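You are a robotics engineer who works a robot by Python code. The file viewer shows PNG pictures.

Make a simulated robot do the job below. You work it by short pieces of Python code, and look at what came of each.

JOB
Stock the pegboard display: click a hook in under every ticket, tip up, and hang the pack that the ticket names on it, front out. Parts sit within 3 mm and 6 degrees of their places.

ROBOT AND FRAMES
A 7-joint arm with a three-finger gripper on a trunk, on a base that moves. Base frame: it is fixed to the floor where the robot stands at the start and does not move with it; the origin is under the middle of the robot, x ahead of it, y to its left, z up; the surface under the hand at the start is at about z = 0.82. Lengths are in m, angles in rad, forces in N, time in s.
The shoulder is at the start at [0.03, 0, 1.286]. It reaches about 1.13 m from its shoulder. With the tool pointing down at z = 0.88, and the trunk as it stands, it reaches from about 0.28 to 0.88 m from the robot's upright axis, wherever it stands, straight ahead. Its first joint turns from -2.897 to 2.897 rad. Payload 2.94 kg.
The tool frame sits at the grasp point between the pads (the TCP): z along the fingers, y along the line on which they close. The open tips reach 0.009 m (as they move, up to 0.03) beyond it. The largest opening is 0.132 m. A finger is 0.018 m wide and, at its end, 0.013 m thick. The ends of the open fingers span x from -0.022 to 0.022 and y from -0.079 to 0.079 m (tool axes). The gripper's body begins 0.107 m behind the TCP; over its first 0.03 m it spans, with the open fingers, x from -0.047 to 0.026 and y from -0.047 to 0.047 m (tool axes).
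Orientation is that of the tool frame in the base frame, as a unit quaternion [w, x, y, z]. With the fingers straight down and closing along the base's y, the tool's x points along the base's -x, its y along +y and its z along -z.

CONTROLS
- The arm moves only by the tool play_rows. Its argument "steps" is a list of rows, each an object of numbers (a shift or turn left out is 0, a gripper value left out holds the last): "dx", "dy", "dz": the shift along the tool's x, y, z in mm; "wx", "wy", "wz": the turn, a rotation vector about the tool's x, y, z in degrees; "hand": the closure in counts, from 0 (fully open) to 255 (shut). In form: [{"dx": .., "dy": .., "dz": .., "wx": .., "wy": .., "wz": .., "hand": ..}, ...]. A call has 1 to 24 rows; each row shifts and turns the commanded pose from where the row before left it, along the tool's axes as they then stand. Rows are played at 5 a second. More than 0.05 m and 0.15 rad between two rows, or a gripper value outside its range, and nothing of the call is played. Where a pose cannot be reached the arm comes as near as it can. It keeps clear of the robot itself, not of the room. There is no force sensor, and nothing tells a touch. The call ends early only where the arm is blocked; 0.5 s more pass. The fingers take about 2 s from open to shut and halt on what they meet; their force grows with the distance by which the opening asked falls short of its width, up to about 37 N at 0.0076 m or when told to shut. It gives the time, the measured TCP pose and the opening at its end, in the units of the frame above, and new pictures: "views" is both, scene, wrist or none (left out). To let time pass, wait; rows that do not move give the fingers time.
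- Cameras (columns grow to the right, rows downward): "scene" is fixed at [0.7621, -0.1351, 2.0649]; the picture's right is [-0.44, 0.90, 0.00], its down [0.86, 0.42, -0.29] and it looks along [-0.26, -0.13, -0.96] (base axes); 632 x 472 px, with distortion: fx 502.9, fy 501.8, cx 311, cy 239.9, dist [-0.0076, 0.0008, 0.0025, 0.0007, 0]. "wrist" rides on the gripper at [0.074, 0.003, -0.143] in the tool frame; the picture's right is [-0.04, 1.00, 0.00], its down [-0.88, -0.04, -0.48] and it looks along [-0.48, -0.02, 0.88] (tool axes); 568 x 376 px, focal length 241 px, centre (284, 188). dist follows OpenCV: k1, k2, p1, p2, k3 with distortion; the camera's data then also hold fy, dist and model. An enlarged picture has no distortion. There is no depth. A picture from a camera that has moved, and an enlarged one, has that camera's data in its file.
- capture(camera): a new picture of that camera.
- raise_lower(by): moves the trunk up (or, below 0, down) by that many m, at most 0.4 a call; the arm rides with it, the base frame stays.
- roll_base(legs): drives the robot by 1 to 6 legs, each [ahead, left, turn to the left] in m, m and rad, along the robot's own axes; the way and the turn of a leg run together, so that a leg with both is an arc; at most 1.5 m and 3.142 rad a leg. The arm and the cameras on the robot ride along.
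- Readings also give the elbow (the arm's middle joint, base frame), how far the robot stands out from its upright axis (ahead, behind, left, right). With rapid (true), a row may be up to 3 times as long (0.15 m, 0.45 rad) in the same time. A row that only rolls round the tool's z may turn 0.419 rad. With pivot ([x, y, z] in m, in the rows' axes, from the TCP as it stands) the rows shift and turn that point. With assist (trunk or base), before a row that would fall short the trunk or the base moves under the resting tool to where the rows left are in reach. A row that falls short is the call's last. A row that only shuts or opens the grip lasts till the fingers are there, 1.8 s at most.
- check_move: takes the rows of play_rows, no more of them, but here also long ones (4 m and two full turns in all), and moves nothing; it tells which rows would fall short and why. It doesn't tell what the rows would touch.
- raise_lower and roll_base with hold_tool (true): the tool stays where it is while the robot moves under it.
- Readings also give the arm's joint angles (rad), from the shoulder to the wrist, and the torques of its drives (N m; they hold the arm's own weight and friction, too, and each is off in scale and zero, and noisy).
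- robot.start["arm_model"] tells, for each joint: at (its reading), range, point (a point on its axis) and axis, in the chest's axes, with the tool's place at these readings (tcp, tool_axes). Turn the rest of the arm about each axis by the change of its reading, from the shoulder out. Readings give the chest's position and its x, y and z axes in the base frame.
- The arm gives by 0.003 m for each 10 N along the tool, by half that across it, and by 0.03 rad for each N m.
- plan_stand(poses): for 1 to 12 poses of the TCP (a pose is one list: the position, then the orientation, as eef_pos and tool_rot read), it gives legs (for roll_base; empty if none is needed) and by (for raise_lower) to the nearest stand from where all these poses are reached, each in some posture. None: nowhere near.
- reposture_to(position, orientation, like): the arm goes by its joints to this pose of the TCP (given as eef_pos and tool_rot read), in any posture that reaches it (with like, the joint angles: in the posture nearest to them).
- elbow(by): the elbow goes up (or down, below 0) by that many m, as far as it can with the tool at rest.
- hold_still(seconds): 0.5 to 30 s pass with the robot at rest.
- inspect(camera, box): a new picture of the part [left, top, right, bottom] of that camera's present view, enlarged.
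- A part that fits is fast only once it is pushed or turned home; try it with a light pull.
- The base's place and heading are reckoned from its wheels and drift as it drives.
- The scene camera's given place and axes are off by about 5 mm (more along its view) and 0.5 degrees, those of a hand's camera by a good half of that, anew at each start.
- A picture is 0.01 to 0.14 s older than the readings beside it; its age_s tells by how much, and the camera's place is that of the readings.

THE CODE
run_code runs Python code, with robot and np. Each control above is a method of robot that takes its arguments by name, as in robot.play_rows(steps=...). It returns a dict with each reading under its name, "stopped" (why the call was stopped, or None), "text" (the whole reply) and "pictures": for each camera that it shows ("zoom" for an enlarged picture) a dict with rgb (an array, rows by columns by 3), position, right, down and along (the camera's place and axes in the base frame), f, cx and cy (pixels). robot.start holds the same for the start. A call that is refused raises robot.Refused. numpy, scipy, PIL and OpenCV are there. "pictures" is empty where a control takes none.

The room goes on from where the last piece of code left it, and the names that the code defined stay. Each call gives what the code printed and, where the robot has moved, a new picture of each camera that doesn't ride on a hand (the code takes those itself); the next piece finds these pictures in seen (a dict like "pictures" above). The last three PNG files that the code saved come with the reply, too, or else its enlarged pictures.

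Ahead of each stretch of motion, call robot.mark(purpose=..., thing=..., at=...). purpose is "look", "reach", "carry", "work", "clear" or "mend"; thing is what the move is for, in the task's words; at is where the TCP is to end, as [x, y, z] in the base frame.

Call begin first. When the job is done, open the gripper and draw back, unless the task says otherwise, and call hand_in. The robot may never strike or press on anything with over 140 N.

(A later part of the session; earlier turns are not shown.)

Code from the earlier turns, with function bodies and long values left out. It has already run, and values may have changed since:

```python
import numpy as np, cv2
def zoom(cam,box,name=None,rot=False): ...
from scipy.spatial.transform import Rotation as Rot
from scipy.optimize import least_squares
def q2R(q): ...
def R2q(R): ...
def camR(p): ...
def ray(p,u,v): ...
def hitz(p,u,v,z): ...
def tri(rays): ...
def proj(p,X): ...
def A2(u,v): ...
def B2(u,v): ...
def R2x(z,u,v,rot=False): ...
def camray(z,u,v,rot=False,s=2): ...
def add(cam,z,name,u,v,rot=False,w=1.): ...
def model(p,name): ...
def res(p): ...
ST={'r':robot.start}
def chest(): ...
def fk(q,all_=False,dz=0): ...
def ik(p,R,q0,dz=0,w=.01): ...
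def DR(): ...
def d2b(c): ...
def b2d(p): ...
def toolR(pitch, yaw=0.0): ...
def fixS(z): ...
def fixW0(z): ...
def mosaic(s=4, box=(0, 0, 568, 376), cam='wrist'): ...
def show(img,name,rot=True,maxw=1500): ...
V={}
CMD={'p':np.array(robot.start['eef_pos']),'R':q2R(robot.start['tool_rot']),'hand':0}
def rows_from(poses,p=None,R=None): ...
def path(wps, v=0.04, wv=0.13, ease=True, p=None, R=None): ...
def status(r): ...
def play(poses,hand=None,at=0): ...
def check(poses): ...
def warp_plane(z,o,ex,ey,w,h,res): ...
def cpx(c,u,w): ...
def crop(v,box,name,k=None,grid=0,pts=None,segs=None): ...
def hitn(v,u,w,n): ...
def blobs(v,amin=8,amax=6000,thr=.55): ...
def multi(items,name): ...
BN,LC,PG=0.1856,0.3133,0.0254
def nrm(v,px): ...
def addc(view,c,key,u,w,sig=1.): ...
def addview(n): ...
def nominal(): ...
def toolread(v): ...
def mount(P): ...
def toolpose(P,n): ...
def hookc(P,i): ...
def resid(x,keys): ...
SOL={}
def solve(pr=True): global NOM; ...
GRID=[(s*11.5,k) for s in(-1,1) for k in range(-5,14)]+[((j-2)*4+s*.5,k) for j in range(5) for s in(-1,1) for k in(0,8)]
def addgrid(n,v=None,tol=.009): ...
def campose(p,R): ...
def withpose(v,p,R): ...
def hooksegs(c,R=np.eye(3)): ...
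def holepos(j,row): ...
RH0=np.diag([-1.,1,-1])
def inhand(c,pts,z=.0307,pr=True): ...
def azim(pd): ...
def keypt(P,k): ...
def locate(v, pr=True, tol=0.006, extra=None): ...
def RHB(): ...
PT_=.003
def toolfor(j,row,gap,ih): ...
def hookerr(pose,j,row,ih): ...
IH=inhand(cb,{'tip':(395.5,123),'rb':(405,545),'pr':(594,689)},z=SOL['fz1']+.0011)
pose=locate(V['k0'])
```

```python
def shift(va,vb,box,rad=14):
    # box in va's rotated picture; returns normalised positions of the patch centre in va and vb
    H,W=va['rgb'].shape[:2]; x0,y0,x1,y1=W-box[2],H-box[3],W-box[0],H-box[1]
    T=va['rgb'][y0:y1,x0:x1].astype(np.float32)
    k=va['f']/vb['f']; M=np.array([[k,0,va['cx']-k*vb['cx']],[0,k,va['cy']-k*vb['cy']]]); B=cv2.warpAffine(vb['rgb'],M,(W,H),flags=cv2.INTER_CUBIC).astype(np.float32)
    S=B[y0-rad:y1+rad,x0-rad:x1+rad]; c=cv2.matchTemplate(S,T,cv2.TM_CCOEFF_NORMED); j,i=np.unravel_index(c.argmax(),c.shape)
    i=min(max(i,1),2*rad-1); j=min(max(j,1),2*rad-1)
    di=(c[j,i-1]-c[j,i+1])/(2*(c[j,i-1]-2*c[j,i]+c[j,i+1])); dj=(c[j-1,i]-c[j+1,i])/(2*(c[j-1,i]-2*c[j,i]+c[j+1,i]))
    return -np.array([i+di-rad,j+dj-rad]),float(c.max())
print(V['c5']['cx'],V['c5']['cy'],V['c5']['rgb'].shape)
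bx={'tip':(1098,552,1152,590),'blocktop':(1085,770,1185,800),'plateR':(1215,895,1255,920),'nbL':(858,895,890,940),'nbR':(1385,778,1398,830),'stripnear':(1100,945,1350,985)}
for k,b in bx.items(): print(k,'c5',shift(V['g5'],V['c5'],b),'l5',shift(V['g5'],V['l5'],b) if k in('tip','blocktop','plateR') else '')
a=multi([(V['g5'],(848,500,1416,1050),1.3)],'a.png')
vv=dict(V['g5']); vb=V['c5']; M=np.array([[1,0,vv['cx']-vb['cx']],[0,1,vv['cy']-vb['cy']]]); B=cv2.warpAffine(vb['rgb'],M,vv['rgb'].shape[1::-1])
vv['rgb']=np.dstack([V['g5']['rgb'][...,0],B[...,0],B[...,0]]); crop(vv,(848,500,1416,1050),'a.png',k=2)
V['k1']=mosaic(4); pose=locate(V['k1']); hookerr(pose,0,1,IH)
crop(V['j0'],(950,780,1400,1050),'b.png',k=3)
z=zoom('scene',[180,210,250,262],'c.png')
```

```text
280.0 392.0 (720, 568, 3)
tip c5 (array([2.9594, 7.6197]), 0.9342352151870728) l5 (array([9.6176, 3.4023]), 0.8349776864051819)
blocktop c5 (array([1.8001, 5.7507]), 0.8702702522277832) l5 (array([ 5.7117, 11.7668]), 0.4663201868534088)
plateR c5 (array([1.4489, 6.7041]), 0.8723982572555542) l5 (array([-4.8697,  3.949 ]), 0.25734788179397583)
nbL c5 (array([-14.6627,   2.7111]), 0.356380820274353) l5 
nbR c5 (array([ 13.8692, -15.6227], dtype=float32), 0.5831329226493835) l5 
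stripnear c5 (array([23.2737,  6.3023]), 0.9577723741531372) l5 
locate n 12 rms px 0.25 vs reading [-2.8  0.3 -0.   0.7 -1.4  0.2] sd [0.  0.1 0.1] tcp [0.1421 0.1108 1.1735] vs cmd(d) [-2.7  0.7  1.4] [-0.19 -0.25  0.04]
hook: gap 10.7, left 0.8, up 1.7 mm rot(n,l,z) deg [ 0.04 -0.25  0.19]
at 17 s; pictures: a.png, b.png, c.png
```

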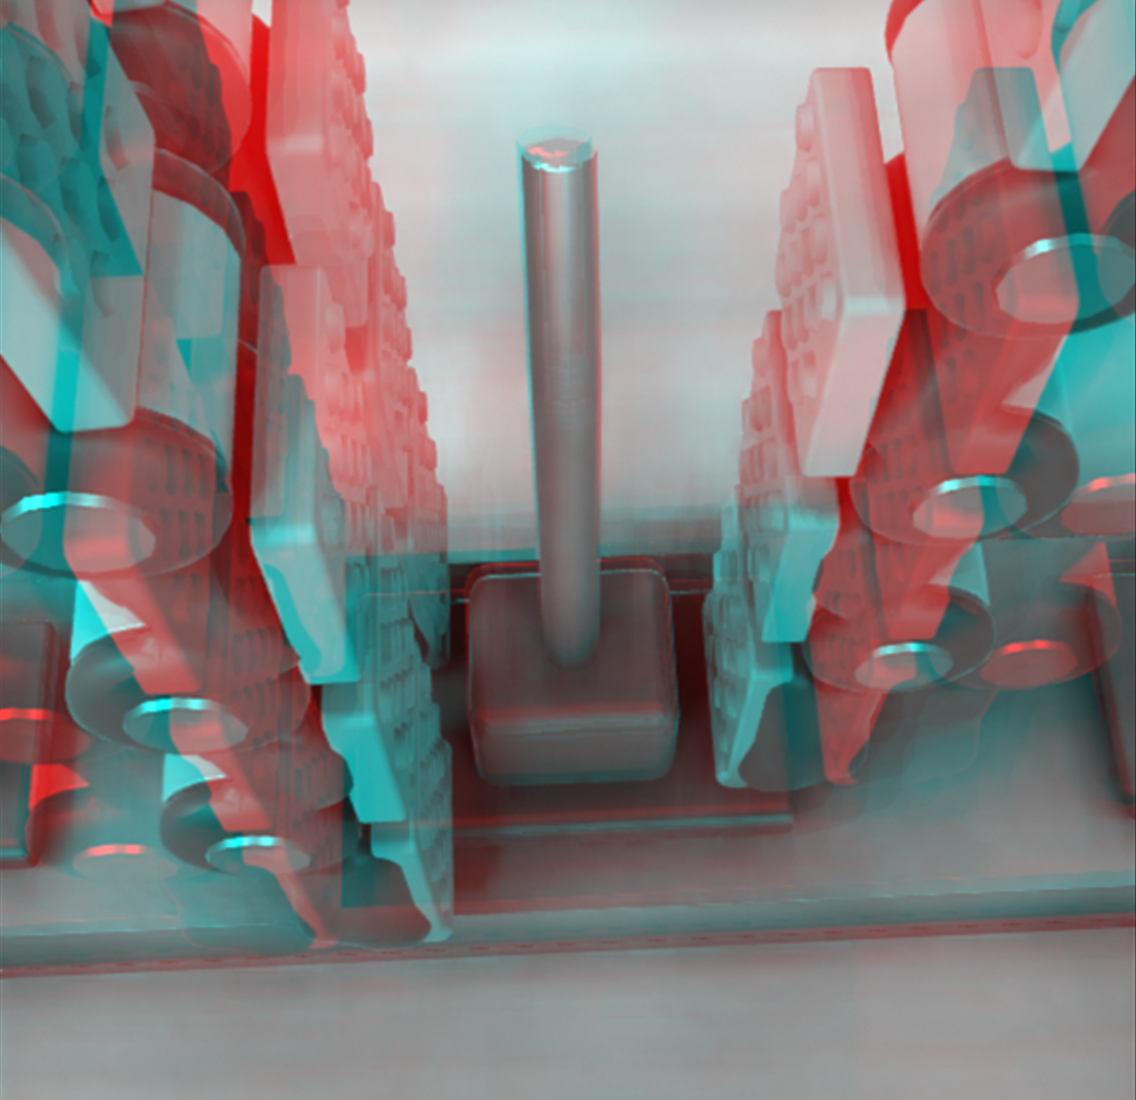

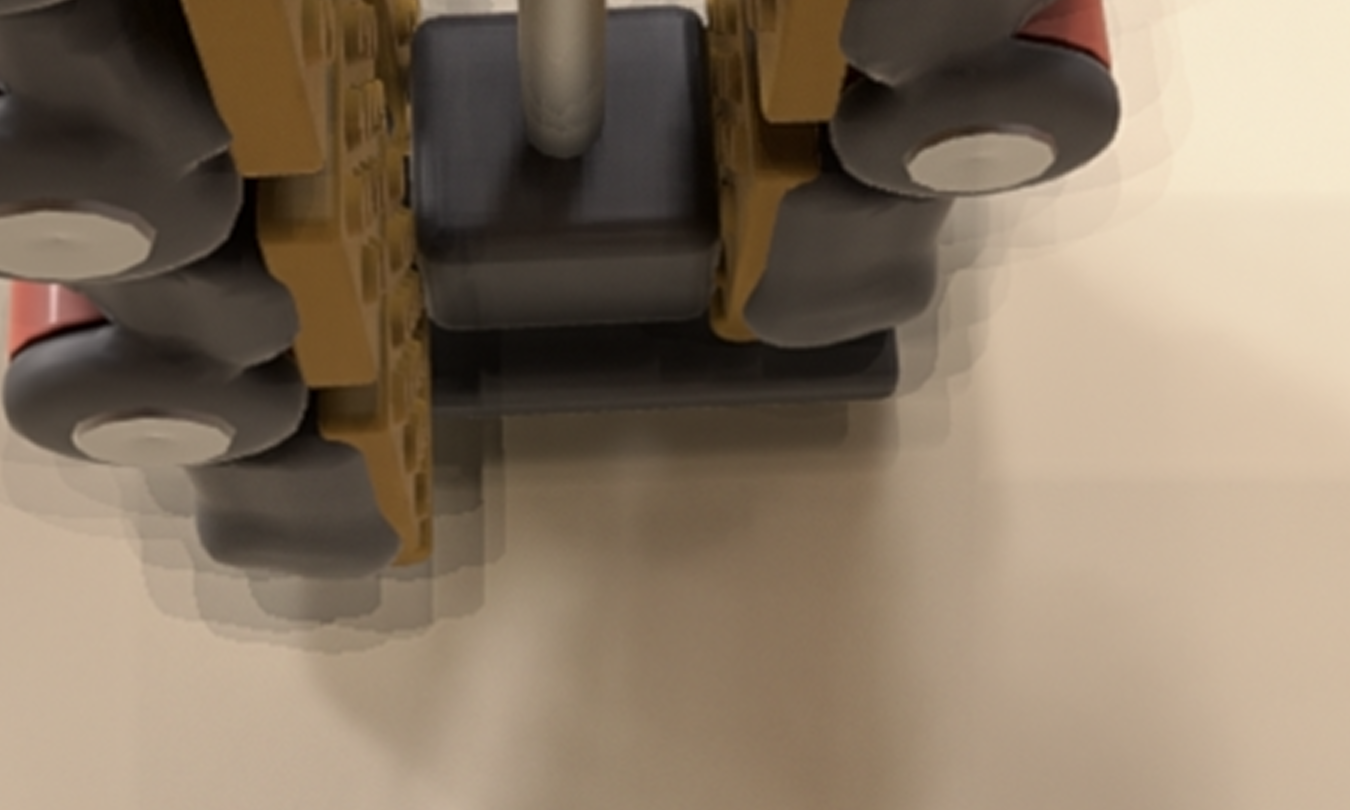

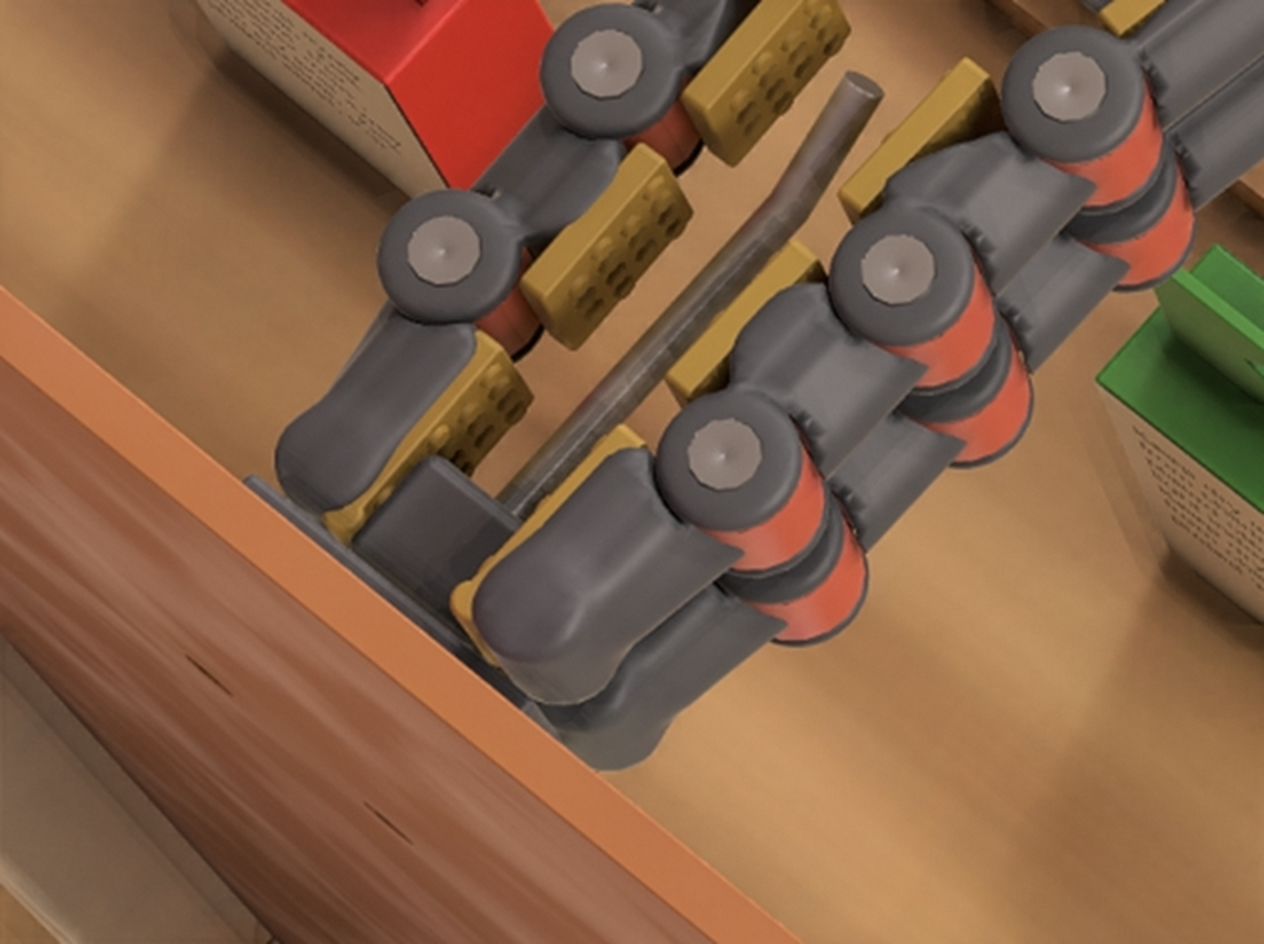

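```python
robot.mark(purpose='mend',thing='hook',at=[float(x) for x in toolfor(0,1,0,IH)[0]])
r=play([list(toolfor(0,1,g,IH))+[None] for g in (.014,.022,.024,.020,.015,.014)])
V['q0b']=mosaic(4); pose=locate(V['q0b'])
cb=crop(V['q0b'],(900,500,1400,1100),'b.png',k=1.7)
hookerr(pose,0,1,IH)
```

```text
t 18.6 stopped None tcp(d) [0.1379 0.1102 1.1742] err tool mm [-2.2  0.1 -0.9] rot deg [-0.19 -0.18  0.05] grip 0.0179
   q [0.916, 0.236, 0.979, 1.536, -0.749, -1.279, 0.262] tau [-0.19, -27.69, -22.9, -7.32, 0.82, -2.7, 0.04]
locate n 12 rms px 0.23 vs reading [-1.3  0.2 -1.2 -0.4  0.2  0.9] sd [0.  0.1 0.1] tcp [0.1373 0.1096 1.1716] vs cmd(d) [-1.4 -0.5 -0.4] [-0.19 -0.2   0.05]
hook: gap 15.4, left -0.4, up -0.2 mm rot(n,l,z) deg [ 0.06 -0.2   0.19]
at 19 s; pictures: scene, b.png
```

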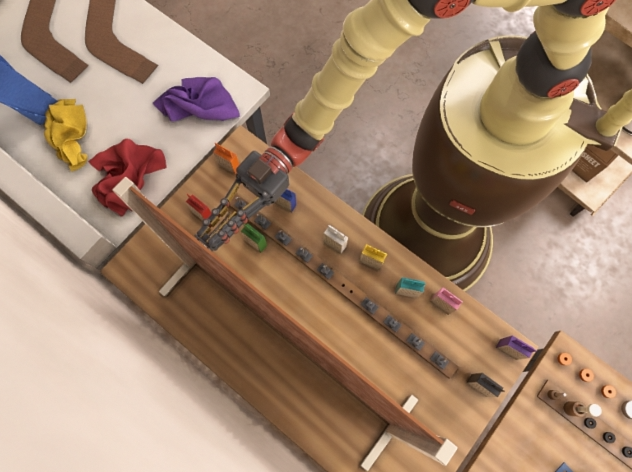

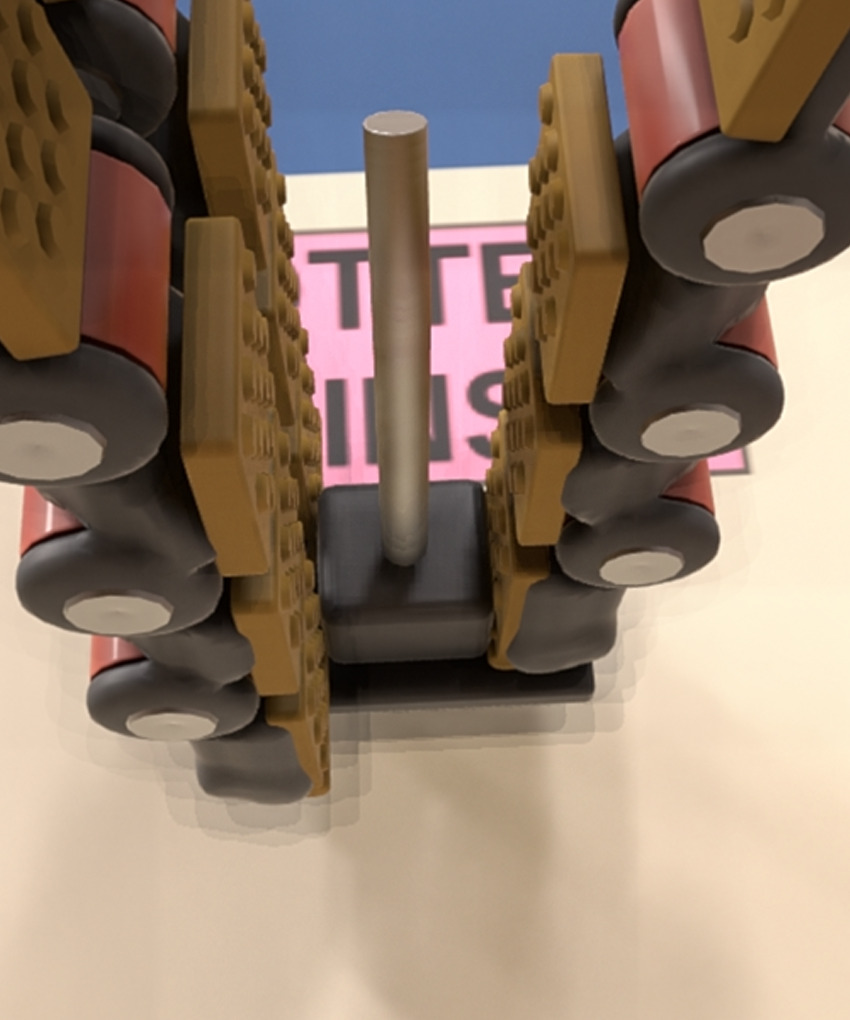

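```python
CMD['p'],CMD['R']=pose
robot.mark(purpose='work',thing='hook',at=[float(x) for x in toolfor(0,1,0,IH)[0]])
r=play([list(toolfor(0,1,g,IH))+[None] for g in (.012,.008,.004,.001,.0005)])
V['i0b']=mosaic(4); pose=locate(V['i0b']); hookerr(pose,0,1,IH)
r=play([list(toolfor(0,1,g,IH))+[None] for g in (-.005,-.011,-.017,-.019)])
V['j0b']=mosaic(4); pose=locate(V['j0b']); hookerr(pose,0,1,IH)
cb=crop(V['j0b'],(900,500,1400,1100),'b.png',k=1.7)
```

```text
t 19.9 stopped None tcp(d) [0.1517 0.1095 1.1731] err tool mm [-1.1 -0.6 -0.6] rot deg [-0.12 -0.06  0.45] grip 0.0179
   q [0.895, 0.255, 0.967, 1.513, -0.731, -1.258, 0.276] tau [-2.47, -29.34, -25.01, -9.21, 0.59, -3.25, 0.1]
locate n 10 rms px 0.24 vs reading [-0.7  1.  -1.3  0.   0.6  1. ] sd [0.  0.1 0. ] tcp [0.1509 0.1102 1.1715] vs cmd(d) [-1.3  0.1 -0.5] [-0.12 -0.04  0.52]
hook: gap 1.8, left 0.2, up -0.4 mm rot(n,l,z) deg [ 0.52 -0.04  0.12]
t 20.8 stopped None tcp(d) [0.1517 0.1095 1.1731] err tool mm [ -0.9  -0.6 -20.1] rot deg [-0.12 -0.04  0.61] grip 0.0179
   q [0.885, 0.278, 0.96, 1.492, -0.724, -1.243, 0.281] tau [-11.23, -30.7, -33.11, -19.59, 1.41, -2.26, 0.17]
locate n 10 rms px 0.24 vs reading [-0.6  0.9 -1.3  0.2  0.6  0.7] sd [0.  0.1 0. ] tcp [0.151  0.1102 1.1715] vs cmd(d) [-20.8   0.1  -0.5] [-0.12 -0.02  0.65]
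hook: gap 1.8, left 0.2, up -0.4 mm rot(n,l,z) deg [ 0.65 -0.02  0.11]
at 21 s; pictures: scene, b.png
```

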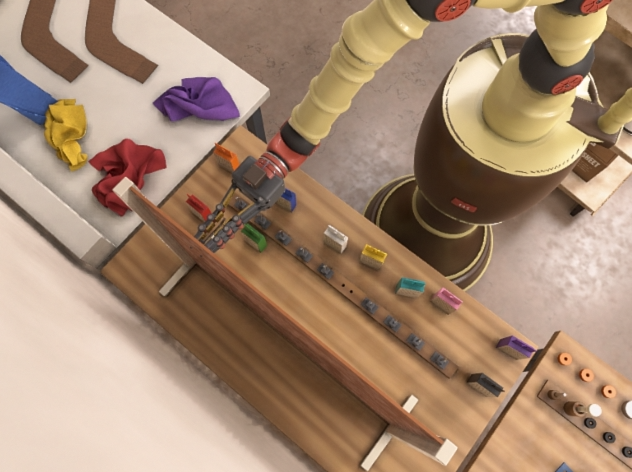

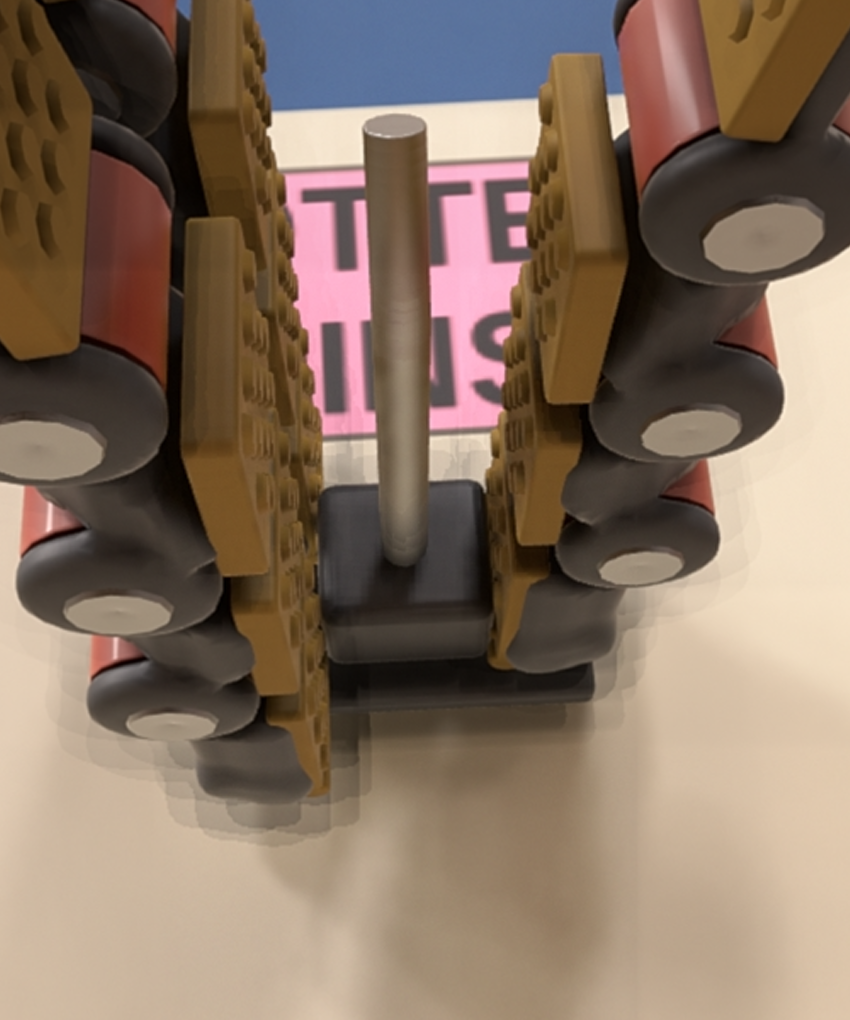

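```python
r=play([list(toolfor(0,1,g,IH))+[None] for g in (-.010,-.001,.0045,.005,.005)])
V['k0b']=mosaic(3); pose=locate(V['k0b']); hookerr(pose,0,1,IH)
from scipy.ndimage import map_coordinates, gaussian_filter
from scipy.spatial import ConvexHull
# mask of the hand at the 44 mm opening, in the rotated 1500 px picture
HANDPOLY=[[(0,0),(1500,0),(1500,70),(1140,100),(1025,390),(1020,430),(968,500),(935,555),(885,595),(826,595),(822,520),(850,425),(878,345),(925,300),(965,145),(550,155),(580,270),(625,305),(682,490),(680,648),(612,648),(562,615),(525,570),(465,500),(395,310),(320,210),(150,110),(0,20)]]
def inpoly(px,poly): 
    P=np.array(poly,np.float32); return np.array([cv2.pointPolygonTest(P,(float(a),float(b)),True)>-4 for a,b in px])
def to1500(v,px): return np.stack([750-(px[:,0]-v['cx'])/v['f']*636.7,496.5-(px[:,1]-v['cy'])/v['f']*636.7],1)
PLB=dict(w=.0198,h=.0115,t=.003)
def boxpts(c,a,b,z0,z1): return np.array([[x,y,z] for x in(-a,a) for y in(-b,b) for z in(z0,z1)])+c
def plate_samples(v,pose,ids,rad):
    vv=withpose(v,*pose); im=gaussian_filter(v['rgb'].astype(np.float32),(.8,.8,0)); F=(im[...,0]-im[...,2])/(im[...,0]+im[...,2]+10); out=[]; H,W=F.shape
    for i in ids:
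        c=hookc(SOL,i); X=d2b(boxpts(c,PLB['h'],PLB['w'],-PLB['t'],0))
        if (((X-vv['position'])@camR(vv))[:,2]<.05).any(): continue
        u=proj(vv,X); hv=ConvexHull(u).vertices; ub=proj(vv,d2b(boxpts(c,.009,.010,0,.016))); ub=ub[ConvexHull(ub).vertices]
        ur=proj(vv,d2b(boxpts(c,.004,.004,0,.06))); ur=ur[ConvexHull(ur).vertices]
        for a,b in zip(hv,np.roll(hv,-1)):
            L=np.linalg.norm(u[b]-u[a])
            if np.linalg.norm(X[a]-X[b])<.01: continue
            n=np.array([u[b][1]-u[a][1],u[a][0]-u[b][0]])/L; n*=np.sign(n@(u[a]-u.mean(0)))
            ts=np.linspace(.15,.85,max(3,int(L/12))); Xs=X[a]+ts[:,None]*(X[b]-X[a]); us=proj(vv,Xs)
            ok=~inpoly(us,ub)&~inpoly(us,ur)&~inpoly(to1500(v,us),HANDPOLY[0])&(us[:,0]>25)&(us[:,0]<W-25)&(us[:,1]>25)&(us[:,1]<H-25)
            for Xk,uk in zip(Xs[ok],us[ok]):
                s=np.arange(-rad,rad+.01,.5); pr=map_coordinates(F,[uk[1]+s*n[1],uk[0]+s*n[0]],order=1); g=np.gradient(pr); g=np.convolve(g,np.ones(5)/5,'same'); k=g.argmax()
                if 3<k<len(s)-4 and g[k]>.008:
                    w=np.clip(g[k-3:k+4]-g[k]*.4,0,None); out.append((Xk,n,nrm(v,uk+n*(s[k-3:k+4]@w/w.sum())),i))
    return out
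def locate_hooks(v,ids,pr=True):
    p0,R0=toolread(v); e=np.zeros(6); vv=withpose(v,p0,R0); B=blobs(v); G=np.array([keypt(SOL,('g',)+g) for g in GRID]); Xs=[];xy=[]
    for b in B:
        X=hitn(vv,b[0],b[1],BN); d=np.linalg.norm(G[:,1:]-X[1:],axis=1); i=d.argmin()
        if d[i]<.006 and X[2]>.83: Xs.append(d2b(G[i])); xy.append(nrm(v,b))
    Xs=np.array(Xs).reshape(-1,3); xy=np.array(xy).reshape(-1,2); k=v['f']/964
    for rad in (20*k,8*k,5*k):
        S=plate_samples(v,(p0+e[:3],R0@Rot.from_rotvec(e[3:]).as_matrix()),ids,rad); X=np.array([s[0] for s in S]); N=np.array([s[1] for s in S]); U=np.array([s[2] for s in S])
        def f(e):
            o,C=campose(p0+e[:3],R0@Rot.from_rotvec(e[3:]).as_matrix()); c=(X-o)@C; cb=(Xs-o)@C
            return np.r_[((c[:,:2]/c[:,2:]-U)*N).sum(1)*964/1.5,((cb[:,:2]/cb[:,2:]-xy)*964/1.).ravel(),e[:3]/.001,e[3:]/.002]
        s=least_squares(f,e,x_scale=.001,loss='soft_l1',f_scale=.7); e=s.x
    p,R=p0+e[:3],R0@Rot.from_rotvec(e[3:]).as_matrix(); v['pose']=(p,R)
    if pr: print('hooks: edges',len(S),'blobs',len(Xs),'median px',np.median(np.abs(s.fun[:len(S)])*1.5).round(2),'bias',np.median(s.fun[:len(S)]*1.5).round(2),'vs reading',(e*1000).round(1),'tcp',b2d(p),'vs cmd(d)',((p-CMD['p'])@DR()*1000).round(1),Rot.from_matrix(CMD['R'].T@R).as_rotvec(degrees=True).round(2))
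    return p,R
for n,ids in (('g5',range(10)),('h5',range(10)),('g5',[4,5]),('g5',[5])):
    p,R=locate_hooks(V[n],ids); print(n,'diff to fit',((p-toolpose(SOL,n)[0])@DR()*1000).round(2))
```

```text
t 21.9 stopped None tcp(d) [0.1516 0.1096 1.1731] err tool mm [-1.1 -0.5  3.9] rot deg [-0.12  0.12  0.59] grip 0.0179
   q [0.899, 0.248, 0.969, 1.52, -0.733, -1.258, 0.276] tau [-0.42, -28.41, -22.2, -6.53, 0.28, -3.31, -0.03]
locate n 10 rms px 0.24 vs reading [-0.6  0.6 -1.5 -0.2  0.4  0. ] sd [0.  0.1 0. ] tcp [0.151  0.1103 1.1717] vs cmd(d) [ 3.2  0.2 -0.4] [-0.09  0.12  0.57]
hook: gap 1.8, left 0.3, up -0.3 mm rot(n,l,z) deg [0.57 0.12 0.08]
hooks: edges 182 blobs 2 median px 0.4 bias -0.27 vs reading [ 0.9 -0.5 -0.5  1.   0.5  0.1] tcp [0.0002 0.3472 0.867 ] vs cmd(d) [-147.6  237.2 -305.1] [ 0.3  89.57  0.09]
g5 diff to fit [ 0.33  0.13 -0.06]
hooks: edges 205 blobs 11 median px 0.44 bias -0.39 vs reading [ 0.2 -0.2 -0.6  0.8 -1.2 -0.2] tcp [-0.0044  0.3488  0.9663] vs cmd(d) [-152.2  238.7 -205.7] [ 0.25 89.46  0.1 ]
h5 diff to fit [ 0.06 -0.02 -0.28]
hooks: edges 55 blobs 2 median px 0.2 bias -0.12 vs reading [ 1.  -0.4 -0.4  0.9  1.5  0.3] tcp [0.0003 0.3474 0.8671] vs cmd(d) [-147.5  237.3 -304.9] [ 0.3  89.63  0.1 ]
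g5 diff to fit [0.43 0.24 0.07]
hooks: edges 25 blobs 2 median px 0.18 bias 0.05 vs reading [ 1.1 -0.5 -0.6  0.9  0.6 -0.1] tcp [0.0004 0.3474 0.8669] vs cmd(d) [-147.4  237.3 -305.2] [ 0.28 89.58  0.08]
g5 diff to fit [ 0.53  0.25 -0.16]
at 22 s; pictures: scene, 430_zoom.png, 431_zoom.png, 432_zoom.png
```

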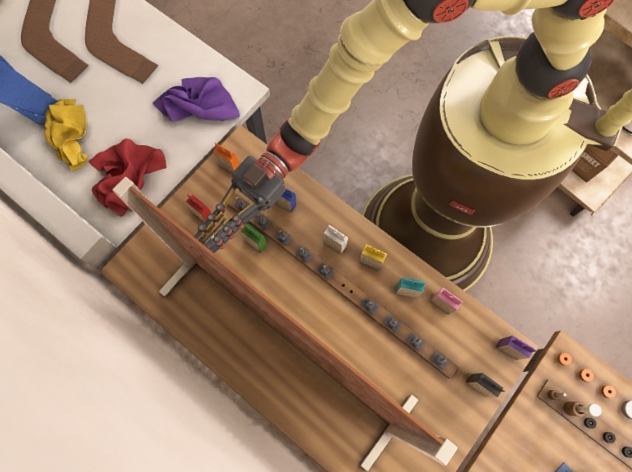

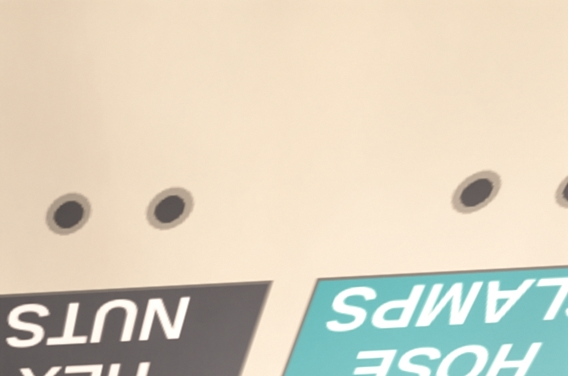

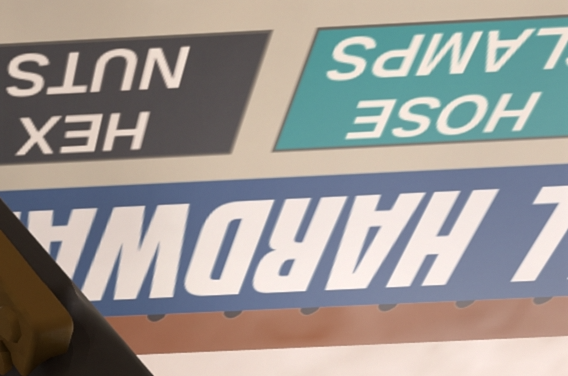

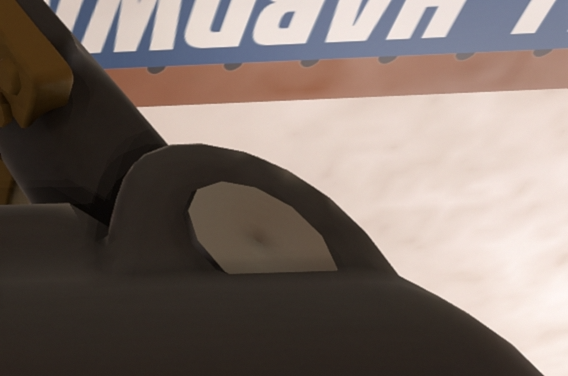

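```python
def release_hook(j,row,pitch=0,dl=0):
    p=b2d(CMD['p']); e=p+[-.088,dl,-.008 if row else .012]
    robot.mark(purpose='clear',thing='hook',at=[float(x) for x in d2b(e)])
    ps=[[CMD['p'].copy(),CMD['R'].copy(),170]]+path([(d2b(p+[-.04,0,0]),CMD['R']),(d2b(e),toolR(pitch+3))],v=.035)
    return play(ps)
r=release_hook(0,1)
V['r0']=mosaic(3); pose=locate(V['r0']); show(V['r0'],'a.png',maxw=1100)
```

```text
t 24.3 stopped None tcp(d) [0.0608 0.1115 1.165 ] err tool mm [-1.   1.4  1. ] rot deg [-0.19  0.13  0.32] grip 0.0442
   q [1.035, 0.129, 1.018, 1.682, -0.866, -1.314, 0.239] tau [0.16, -24.56, -20.95, -6.13, 0.59, -2.83, 0.05]
locate n 12 rms px 0.19 vs reading [-1.4 -0.6 -1.1  0.2  0.3  1.7] sd [0.1 0.1 0.2] tcp [0.0598 0.1105 1.1636] vs cmd(d) [ 0.   0.4 -0.4] [-0.18  0.14  0.38]
at 24 s; pictures: scene, a.png
```

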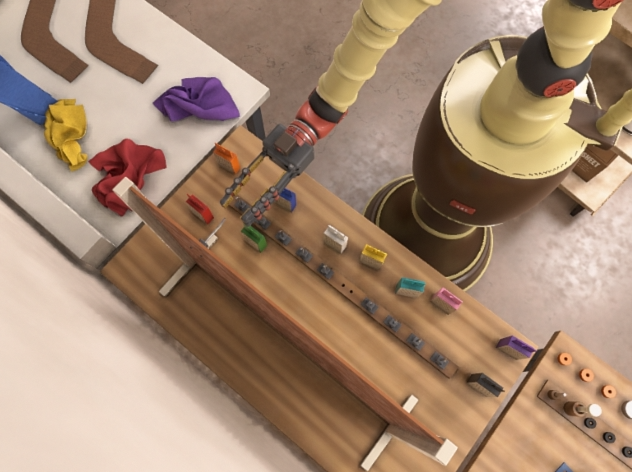

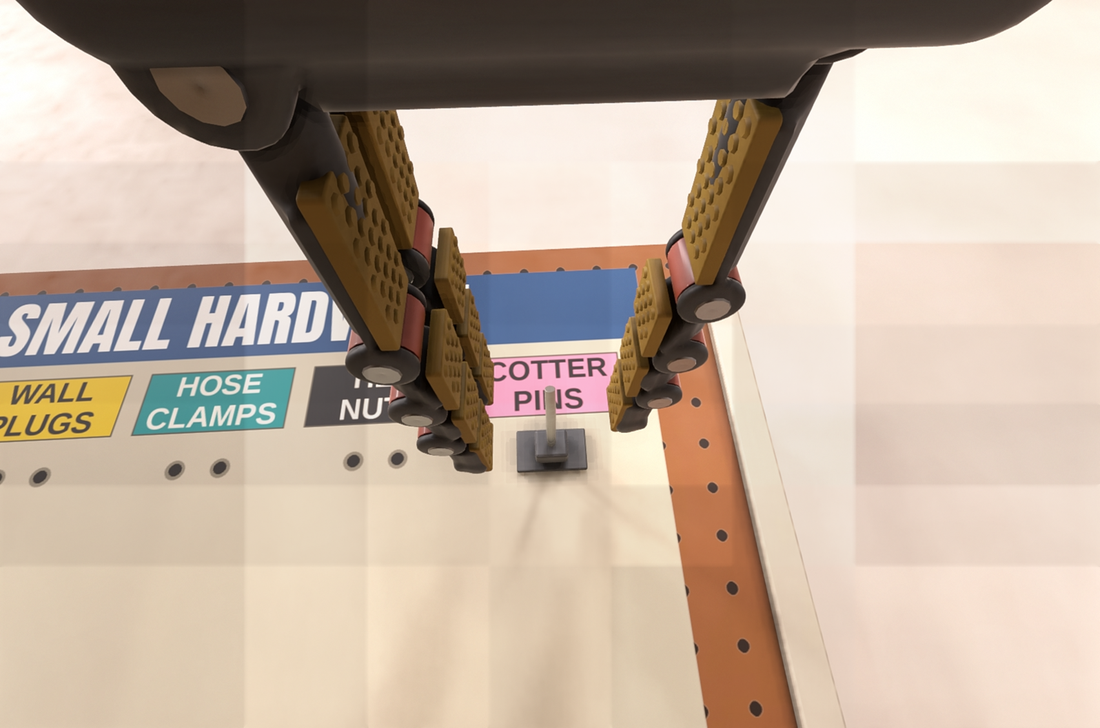

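```python
def orient(pitch,az,base=None):
    # tool z at that pitch and azimuth, with the least twist from the untwisted pose of that pitch
    R=toolR(pitch); z=toolR(pitch,az)[:,2]; a=np.cross(R[:,2],z); s=np.linalg.norm(a)
    return R if s<1e-9 else Rot.from_rotvec(a/s*np.arctan2(s,R[:,2]@z)).as_matrix()@R
def simq(ps,pr=False):
    q=np.array(ST['r']['joint angles']); out=[]
    for x in ps: q,e=ik(x[0],x[1],q); out.append(np.r_[q,e])
    out=np.array(out)
    if pr:
        for x,o in zip(ps,out): print(b2d(x[0]),o.round(2))
    print('rows',len(ps),'max joint step',np.abs(np.diff(out[:,:7],axis=0)).max(0).round(2),'end',out[-1].round(2))
GZ=SOL['fz1']+.0011
def reach_hook(i,go=True):
    c=b2d(CMD['p']); g=hookc(SOL,i)+[0,0,GZ]; dl=g[1]-c[1]
    w2=np.array([.055,c[1]+.55*dl,1.115]); w1=np.array([.025,c[1]+.9*dl,1.035])
    ps=path([(d2b(w2),orient(33,.6*azim(w2))),(d2b(w1),orient(60,azim(w1))),(d2b(g+[0,0,.085]),toolR(90)),(d2b(g+[0,0,.006]),toolR(90))])
    simq(ps); check(ps)
    if go:
        robot.mark(purpose='reach',thing='hook',at=[float(x) for x in d2b(g)]); play(ps)
LEFT=[0,1,2,3,4,6,7,8,9]
def look_hook(i):
    v=mosaic(4,(0,95,568,280)); V['cur']=v; pose=locate_hooks(v,LEFT)
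    print('plate in tool mm',(pose[1].T@(d2b(hookc(SOL,i))-pose[0])*1000).round(1))
    vv=withpose(v,*pose); segs=[proj(vv,d2b(s)) for k in LEFT if abs(k-i)<3 for s in hooksegs(hookc(SOL,k))]
    crop(v,(750,150,1550,620),'a.png',k=1.1,segs=segs); return pose
CMD['p'],CMD['R']=pose
reach_hook(6); pose=look_hook(6)
```

```text
rows 16 max joint step [0.12 0.22 0.29 0.11 0.32 0.17 0.33] end [ 0.2   0.58  0.56  1.73 -0.01  0.26  0.01  0.  ]
every row is in reach
t 30.0 stopped None tcp(d) [0.0027 0.416  0.8733] err tool mm [-1.9 -2.1 -1.2] rot deg [ 0.44 -0.16  0.14] grip 0.0442
   q [0.208, 0.487, 0.712, 1.642, -0.019, 0.293, 0.024] tau [-0.29, -28.56, -19.55, -4.52, 0.08, -0.27, 0.06]
hooks: edges 158 blobs 0 median px 0.3 bias -0.27 vs reading [ 0.3 -0.1 -0.3  1.8  0.6 -0.1] tcp [0.0037 0.4167 0.8729] vs cmd(d) [ 2.9 -1.3  0.8] [ 0.53 -0.06  0.19]
plate in tool mm [ 2.9  1.6 36.6]
at 30 s; pictures: scene, a.png
```

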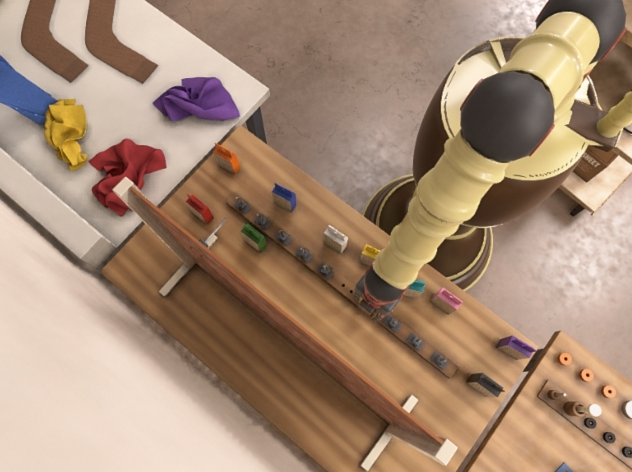

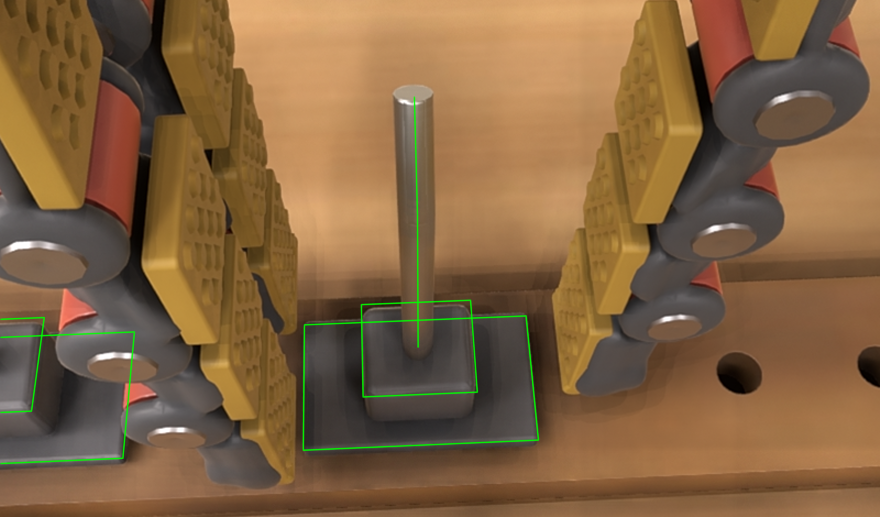

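```python
def settle_hook(i,pose,R=None,g=None):
    CMD['p'],CMD['R']=pose; R=toolR(90) if R is None else R
    g=d2b(hookc(SOL,i)+[0,0,GZ]) if g is None else g
    play([[g+[0,0,.003],R,None],[g,R,None],[g,R,None]])
    return look_hook(i)
pose=settle_hook(6,pose)
```

```text
t 31.1 stopped None tcp(d) [-0.0001  0.4182  0.8668] err tool mm [ 1.   0.2 -0.7] rot deg [-0.24 -0.09 -0.44] grip 0.0442
   q [0.211, 0.497, 0.719, 1.639, 0.021, 0.283, -0.026] tau [-0.4, -28.24, -19.62, -5.03, 0.04, -0.34, 0.07]
hooks: edges 152 blobs 0 median px 0.29 bias -0.25 vs reading [ 0.2 -1.2  0.5  0.3  0.7  1.7] tcp [0.0008 0.4174 0.8665] vs cmd(d) [ 0.  -0.6  0.4] [-0.15  0.   -0.31]
plate in tool mm [ 0.   0.5 30.2]
at 31 s; pictures: scene, a.png
```

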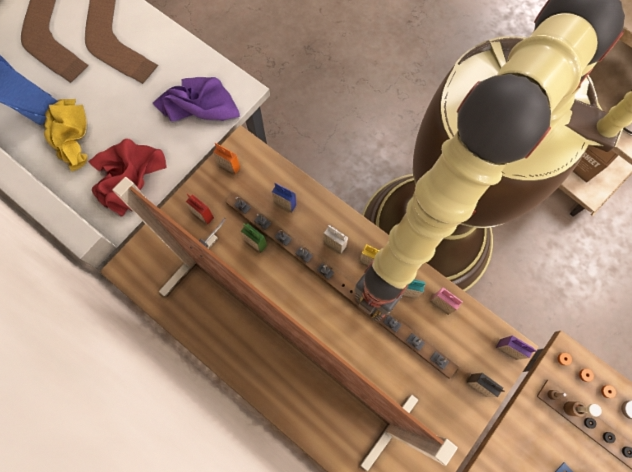

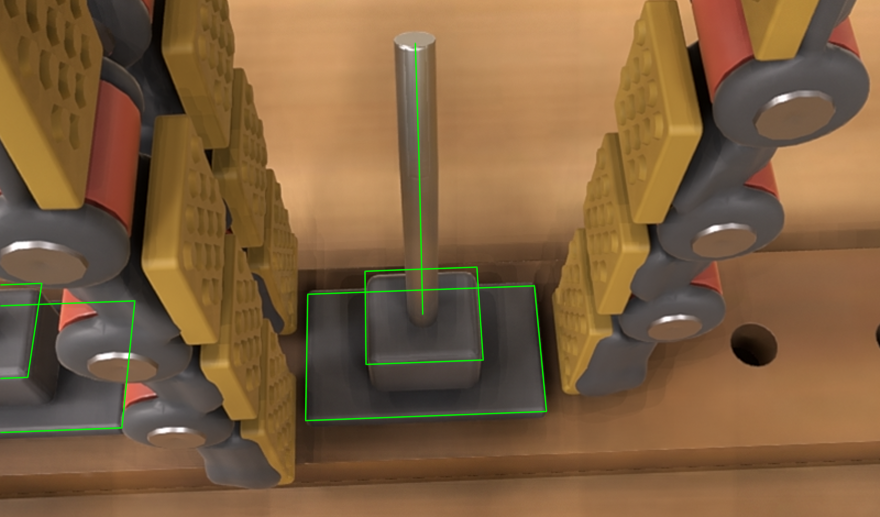

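```python
def rpx(v,u,w):  # pixel of the rotated full 4x picture -> pixel in v
    k=v['f']/964.4; return np.array([v['cx']+(1135-u)*k,v['cy']+(751-w)*k])
def edge1d(v,a,b,width=6,dark=False):
    # strongest edge on the line a->b (rotated 4x pixels), averaged across it
    a,b=np.array(a,float),np.array(b,float); L=np.linalg.norm(b-a); d=(b-a)/L; n=np.array([-d[1],d[0]]); s=np.arange(0,L,.25); im=v['rgb'].astype(np.float32); pr=0
    for o in np.arange(-width,width+1):
        P=np.array([rpx(v,*(a+d*t+n*o)) for t in s]); pr=pr+np.stack([map_coordinates(im[...,c],[P[:,1],P[:,0]],order=1) for c in range(3)],1)
    g=np.gradient(gaussian_filter(pr,(4,0)),axis=0); g=g.sum(1) if dark else np.linalg.norm(g,axis=1); k=g[4:-4].argmax()+4
    lo,hi=max(k-8,0),k+9; w=np.clip(g[lo:hi]-.5*g[k],0,None); return a+d*(s[lo:hi]@w/w.sum())
def hookedges(v):
    l=edge1d(v,(1095,620),(1126,620))[0]; r=edge1d(v,(1170,620),(1141,620))[0]; c=(l+r)/2
    t=edge1d(v,(c-2,535),(c-2,590),3)[1]
    b=edge1d(v,(1225,890),(1225,935),12,True)[1]; e=edge1d(v,(1230,b-10),(1270,b-10),3,True)[0]
    return np.array([c,t,e,b,r-l])
HREF=hookedges(V['q0b']); print(HREF,hookedges(V['p0']),hookedges(V['l5']))
def auto_inhand(v,z,tilt=0,name='b.png'):
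    e=hookedges(v)-HREF; c=(V['q0b'],900,500,1.7)
    tip=np.array([395.5,123])+e[:2]*1.7; pr=np.array([594,689])+e[2:4]*1.7
    print('edge shifts',e.round(1)); ih=inhand(c,{'tip':tip,'pr':pr},z=z)
    mp,mR=mount(SOL); segs=[]
    for s in hooksegs(ih[0],ih[1]):
        cc=(s-mp)@mR; segs.append(np.array([v['cx'],v['cy']])+v['f']*cc[:,:2]/cc[:,2:])
    H,W=v['rgb'].shape[:2]; a=np.array([W-1,H-1])-rpx(v,900,520); b=np.array([W-1,H-1])-rpx(v,1400,1000)
    crop(v,(*a,*b),name,k=1.3*964.4/v['f'],segs=segs); return ih
def carry_hook(i,j,row,pose):
    z=(pose[1].T@(d2b(hookc(SOL,i))-pose[0]))[2]; g=b2d(CMD['p']); R=CMD['R'].copy()
    play([[d2b(g),R,255],[d2b(g),R,None]]); LEFT.remove(i)
    if not .016<ST['r']['grip_width']<.020: raise RuntimeError('grip')
    ih=(np.array([0,0,z]),RH0); e,Re=toolfor(j,row,.018,ih); ed=b2d(e); dl=ed[1]-g[1]
    w1=np.array([.025,g[1]+.1*dl,1.03]); w2=np.array([.065,g[1]+.6*dl,1.125])
    ps=[[d2b(g+[0,0,dz]),R,None] for dz in (.004,.014)]
    ps+=path([(d2b(g+[0,0,.075]),toolR(89)),(d2b(w1),orient(60,azim(w1))),(d2b(w2),orient(30,.55*azim(w2))),(d2b(ed-[.028,0,0]),Re),(e,Re)],p=ps[-1][0],R=R)
    ps.append([e,Re,None]); simq(ps); check(ps)
    robot.mark(purpose='carry',thing='hook',at=[float(x) for x in toolfor(j,row,0,ih)[0]]); play(ps); return z
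def look_pre(j,row,z):
    v=mosaic(4,(0,45,568,280)); V['pre%d%d'%(j,row)]=v; pose=locate(v); ih=auto_inhand(v,z); hookerr(pose,j,row,ih); return pose,ih
zh_=carry_hook(6,1,1,pose); pose,IH=look_pre(1,1,zh_); show(V['pre11'],'a.png')
```

```text
[1133.7321  579.4283 1249.3508  913.495    36.5222] [1133.7861  579.1657 1249.256   913.4006   36.4925] [1135.4042  578.8891 1248.5799  904.2817   36.6008]
t 32.7 stopped None tcp(d) [0.0013 0.4178 0.8677] err tool mm [-0.5 -0.2 -1.6] rot deg [ 0.01  0.11 -0.33] grip 0.0179
   q [0.209, 0.497, 0.716, 1.635, 0.009, 0.29, -0.014] tau [-0.67, -26.99, -18.87, -4.35, 0.17, -0.33, 0.01]
rows 19 max joint step [0.08 0.11 0.1  0.1  0.1  0.17 0.08] end [ 0.74  0.11  1.09  1.64 -0.55 -1.31  0.16  0.  ]
every row is in reach
t 37.7 stopped None tcp(d) [0.1348 0.2115 1.1712] err tool mm [ 0.8 -0.2  0.4] rot deg [-0.26  0.36  0.37] grip 0.0179
   q [0.735, 0.154, 1.007, 1.698, -0.546, -1.325, 0.15] tau [-0.29, -24.45, -21.73, -6.55, 0.39, -2.79, 0.1]
locate n 12 rms px 0.23 vs reading [-0.5 -1.  -0.4  1.8 -0.2  0.6] sd [0.  0.1 0. ] tcp [0.1343 0.2104 1.1702] vs cmd(d) [-0.1 -1.3 -1.8] [-0.13  0.43  0.4 ]
edge shifts [ -0.1 -11.    0.5   2.5   0.3]
in hand mm [ 0.28 -0.01 30.21] deg [-0.04  1.81  0.01] [ 0.  -0.  -0.   0.   0.  -0.1  0. ]
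hook: gap 18.1, left -1.2, up -2.1 mm rot(n,l,z) deg [0.41 2.24 0.18]
at 38 s; pictures: scene, b.png, a.png
```

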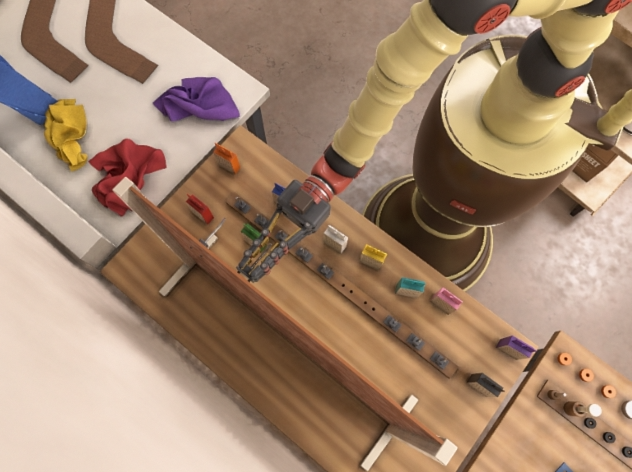

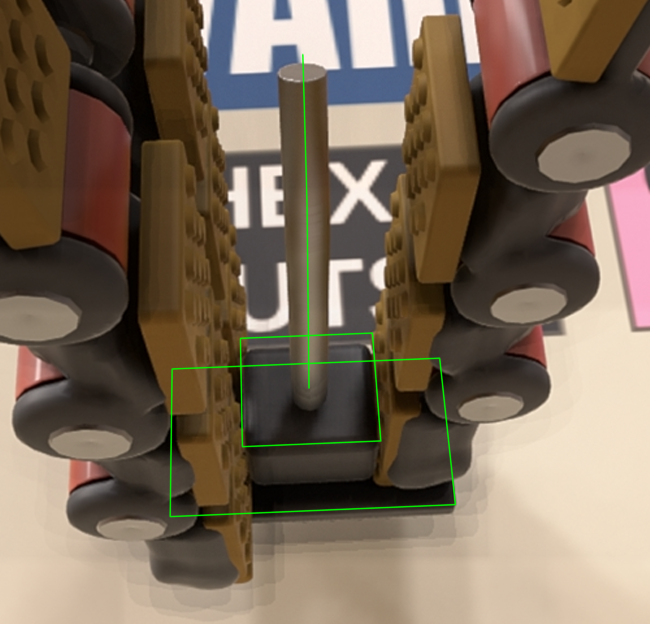

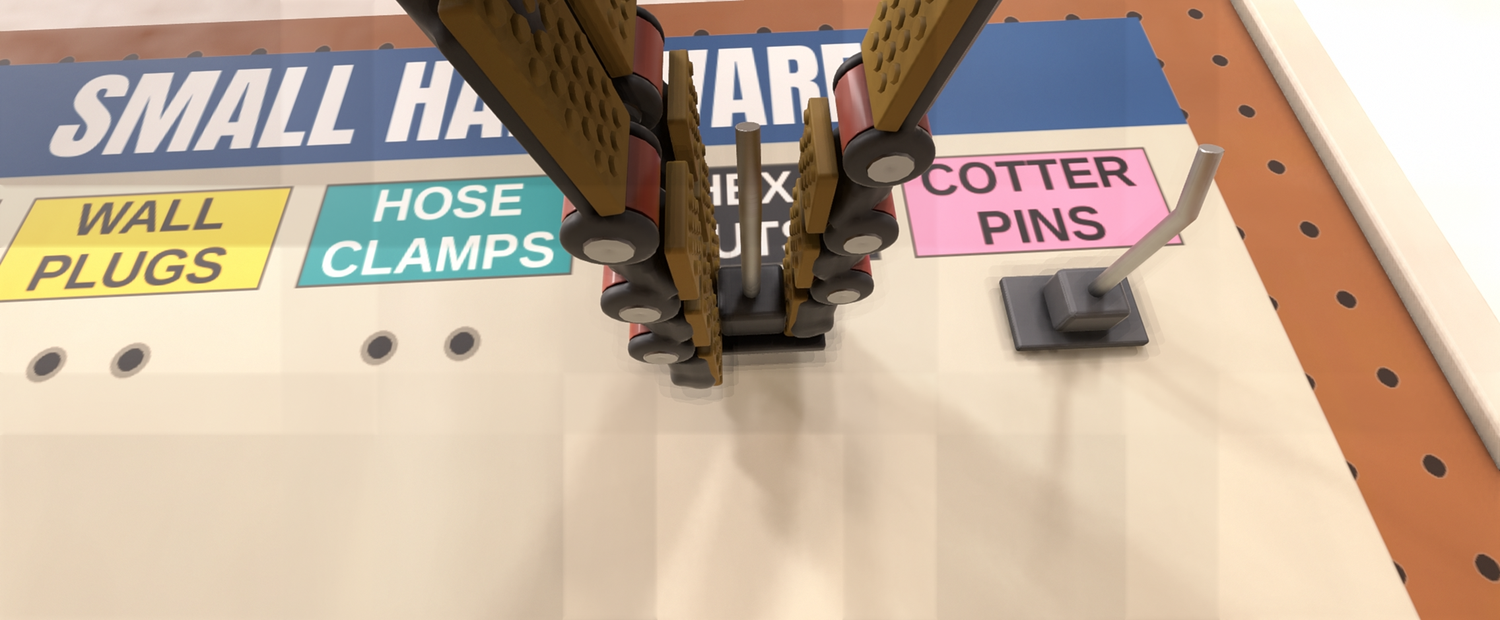

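```python
def edge1d(v,a,b,width=6,dark=False):
    a,b=np.array(a,float),np.array(b,float); L=np.linalg.norm(b-a); d=(b-a)/L; n=np.array([-d[1],d[0]]); s=np.arange(0,L,.25); im=v['rgb'].astype(np.float32); pr=0
    for o in np.arange(-width,width+1):
        P=np.array([rpx(v,*(a+d*t+n*o)) for t in s]); pr=pr+np.stack([map_coordinates(im[...,c],[P[:,1],P[:,0]],order=1) for c in range(3)],1)
    g=np.gradient(gaussian_filter(pr,(4,0)),axis=0); g=g.sum(1) if dark else np.linalg.norm(g,axis=1); g=np.clip(g,0,None)
    if dark=='first':
        k=[i for i in range(4,len(g)-4) if g[i]>=g[i-1] and g[i]>=g[i+1] and g[i]>.4*g[4:-4].max()][0]
    else: k=g[4:-4].argmax()+4
    lo,hi=max(k-8,0),k+9; w=np.clip(g[lo:hi]-.5*g[k],0,None); return a+d*(s[lo:hi]@w/w.sum())
def hookedges(v):
    l=edge1d(v,(1095,620),(1126,620))[0]; r=edge1d(v,(1170,620),(1141,620))[0]; c=(l+r)/2
    t=edge1d(v,(c-1,605),(c-1,560),3,'first')[1]
    b=edge1d(v,(1225,890),(1225,935),12,True)[1]; e=edge1d(v,(1230,b-10),(1270,b-10),3,True)[0]
    return np.array([c,t,e,b,r-l])
HREF=hookedges(V['q0b']); print(HREF)
IH=auto_inhand(V['pre11'],zh_); hookerr(pose,1,1,IH)
v=withpose(V['pre11'],*pose); Rw=np.array([[0,0,1.],[0,1,0],[-1,0,0]]).T
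def seated(j,row,gap=0): return holepos(j,row)-[PT_+gap,0,0]
segs=[proj(v,d2b(s)) for s in hooksegs(seated(0,1),Rw)]
cs=crop(v,(1480,190,1900,560),'a.png',k=2.6,segs=segs); cs=crop(v,(1480,190,1900,560),'c.png',k=2.6)
```

```text
[1133.7321  579.3449 1249.3508  913.495    36.5222]
edge shifts [-0.1  3.6  0.5  2.5  0.3]
in hand mm [ 0.15 -0.05 30.2 ] deg [ 0.06 -0.34 -0.02] [-0.   0.   0.  -0.  -0.   0.1 -0. ]
hook: gap 18.1, left -1.2, up -2.0 mm rot(n,l,z) deg [0.38 0.09 0.07]
at 38 s; pictures: b.png, a.png, c.png
```

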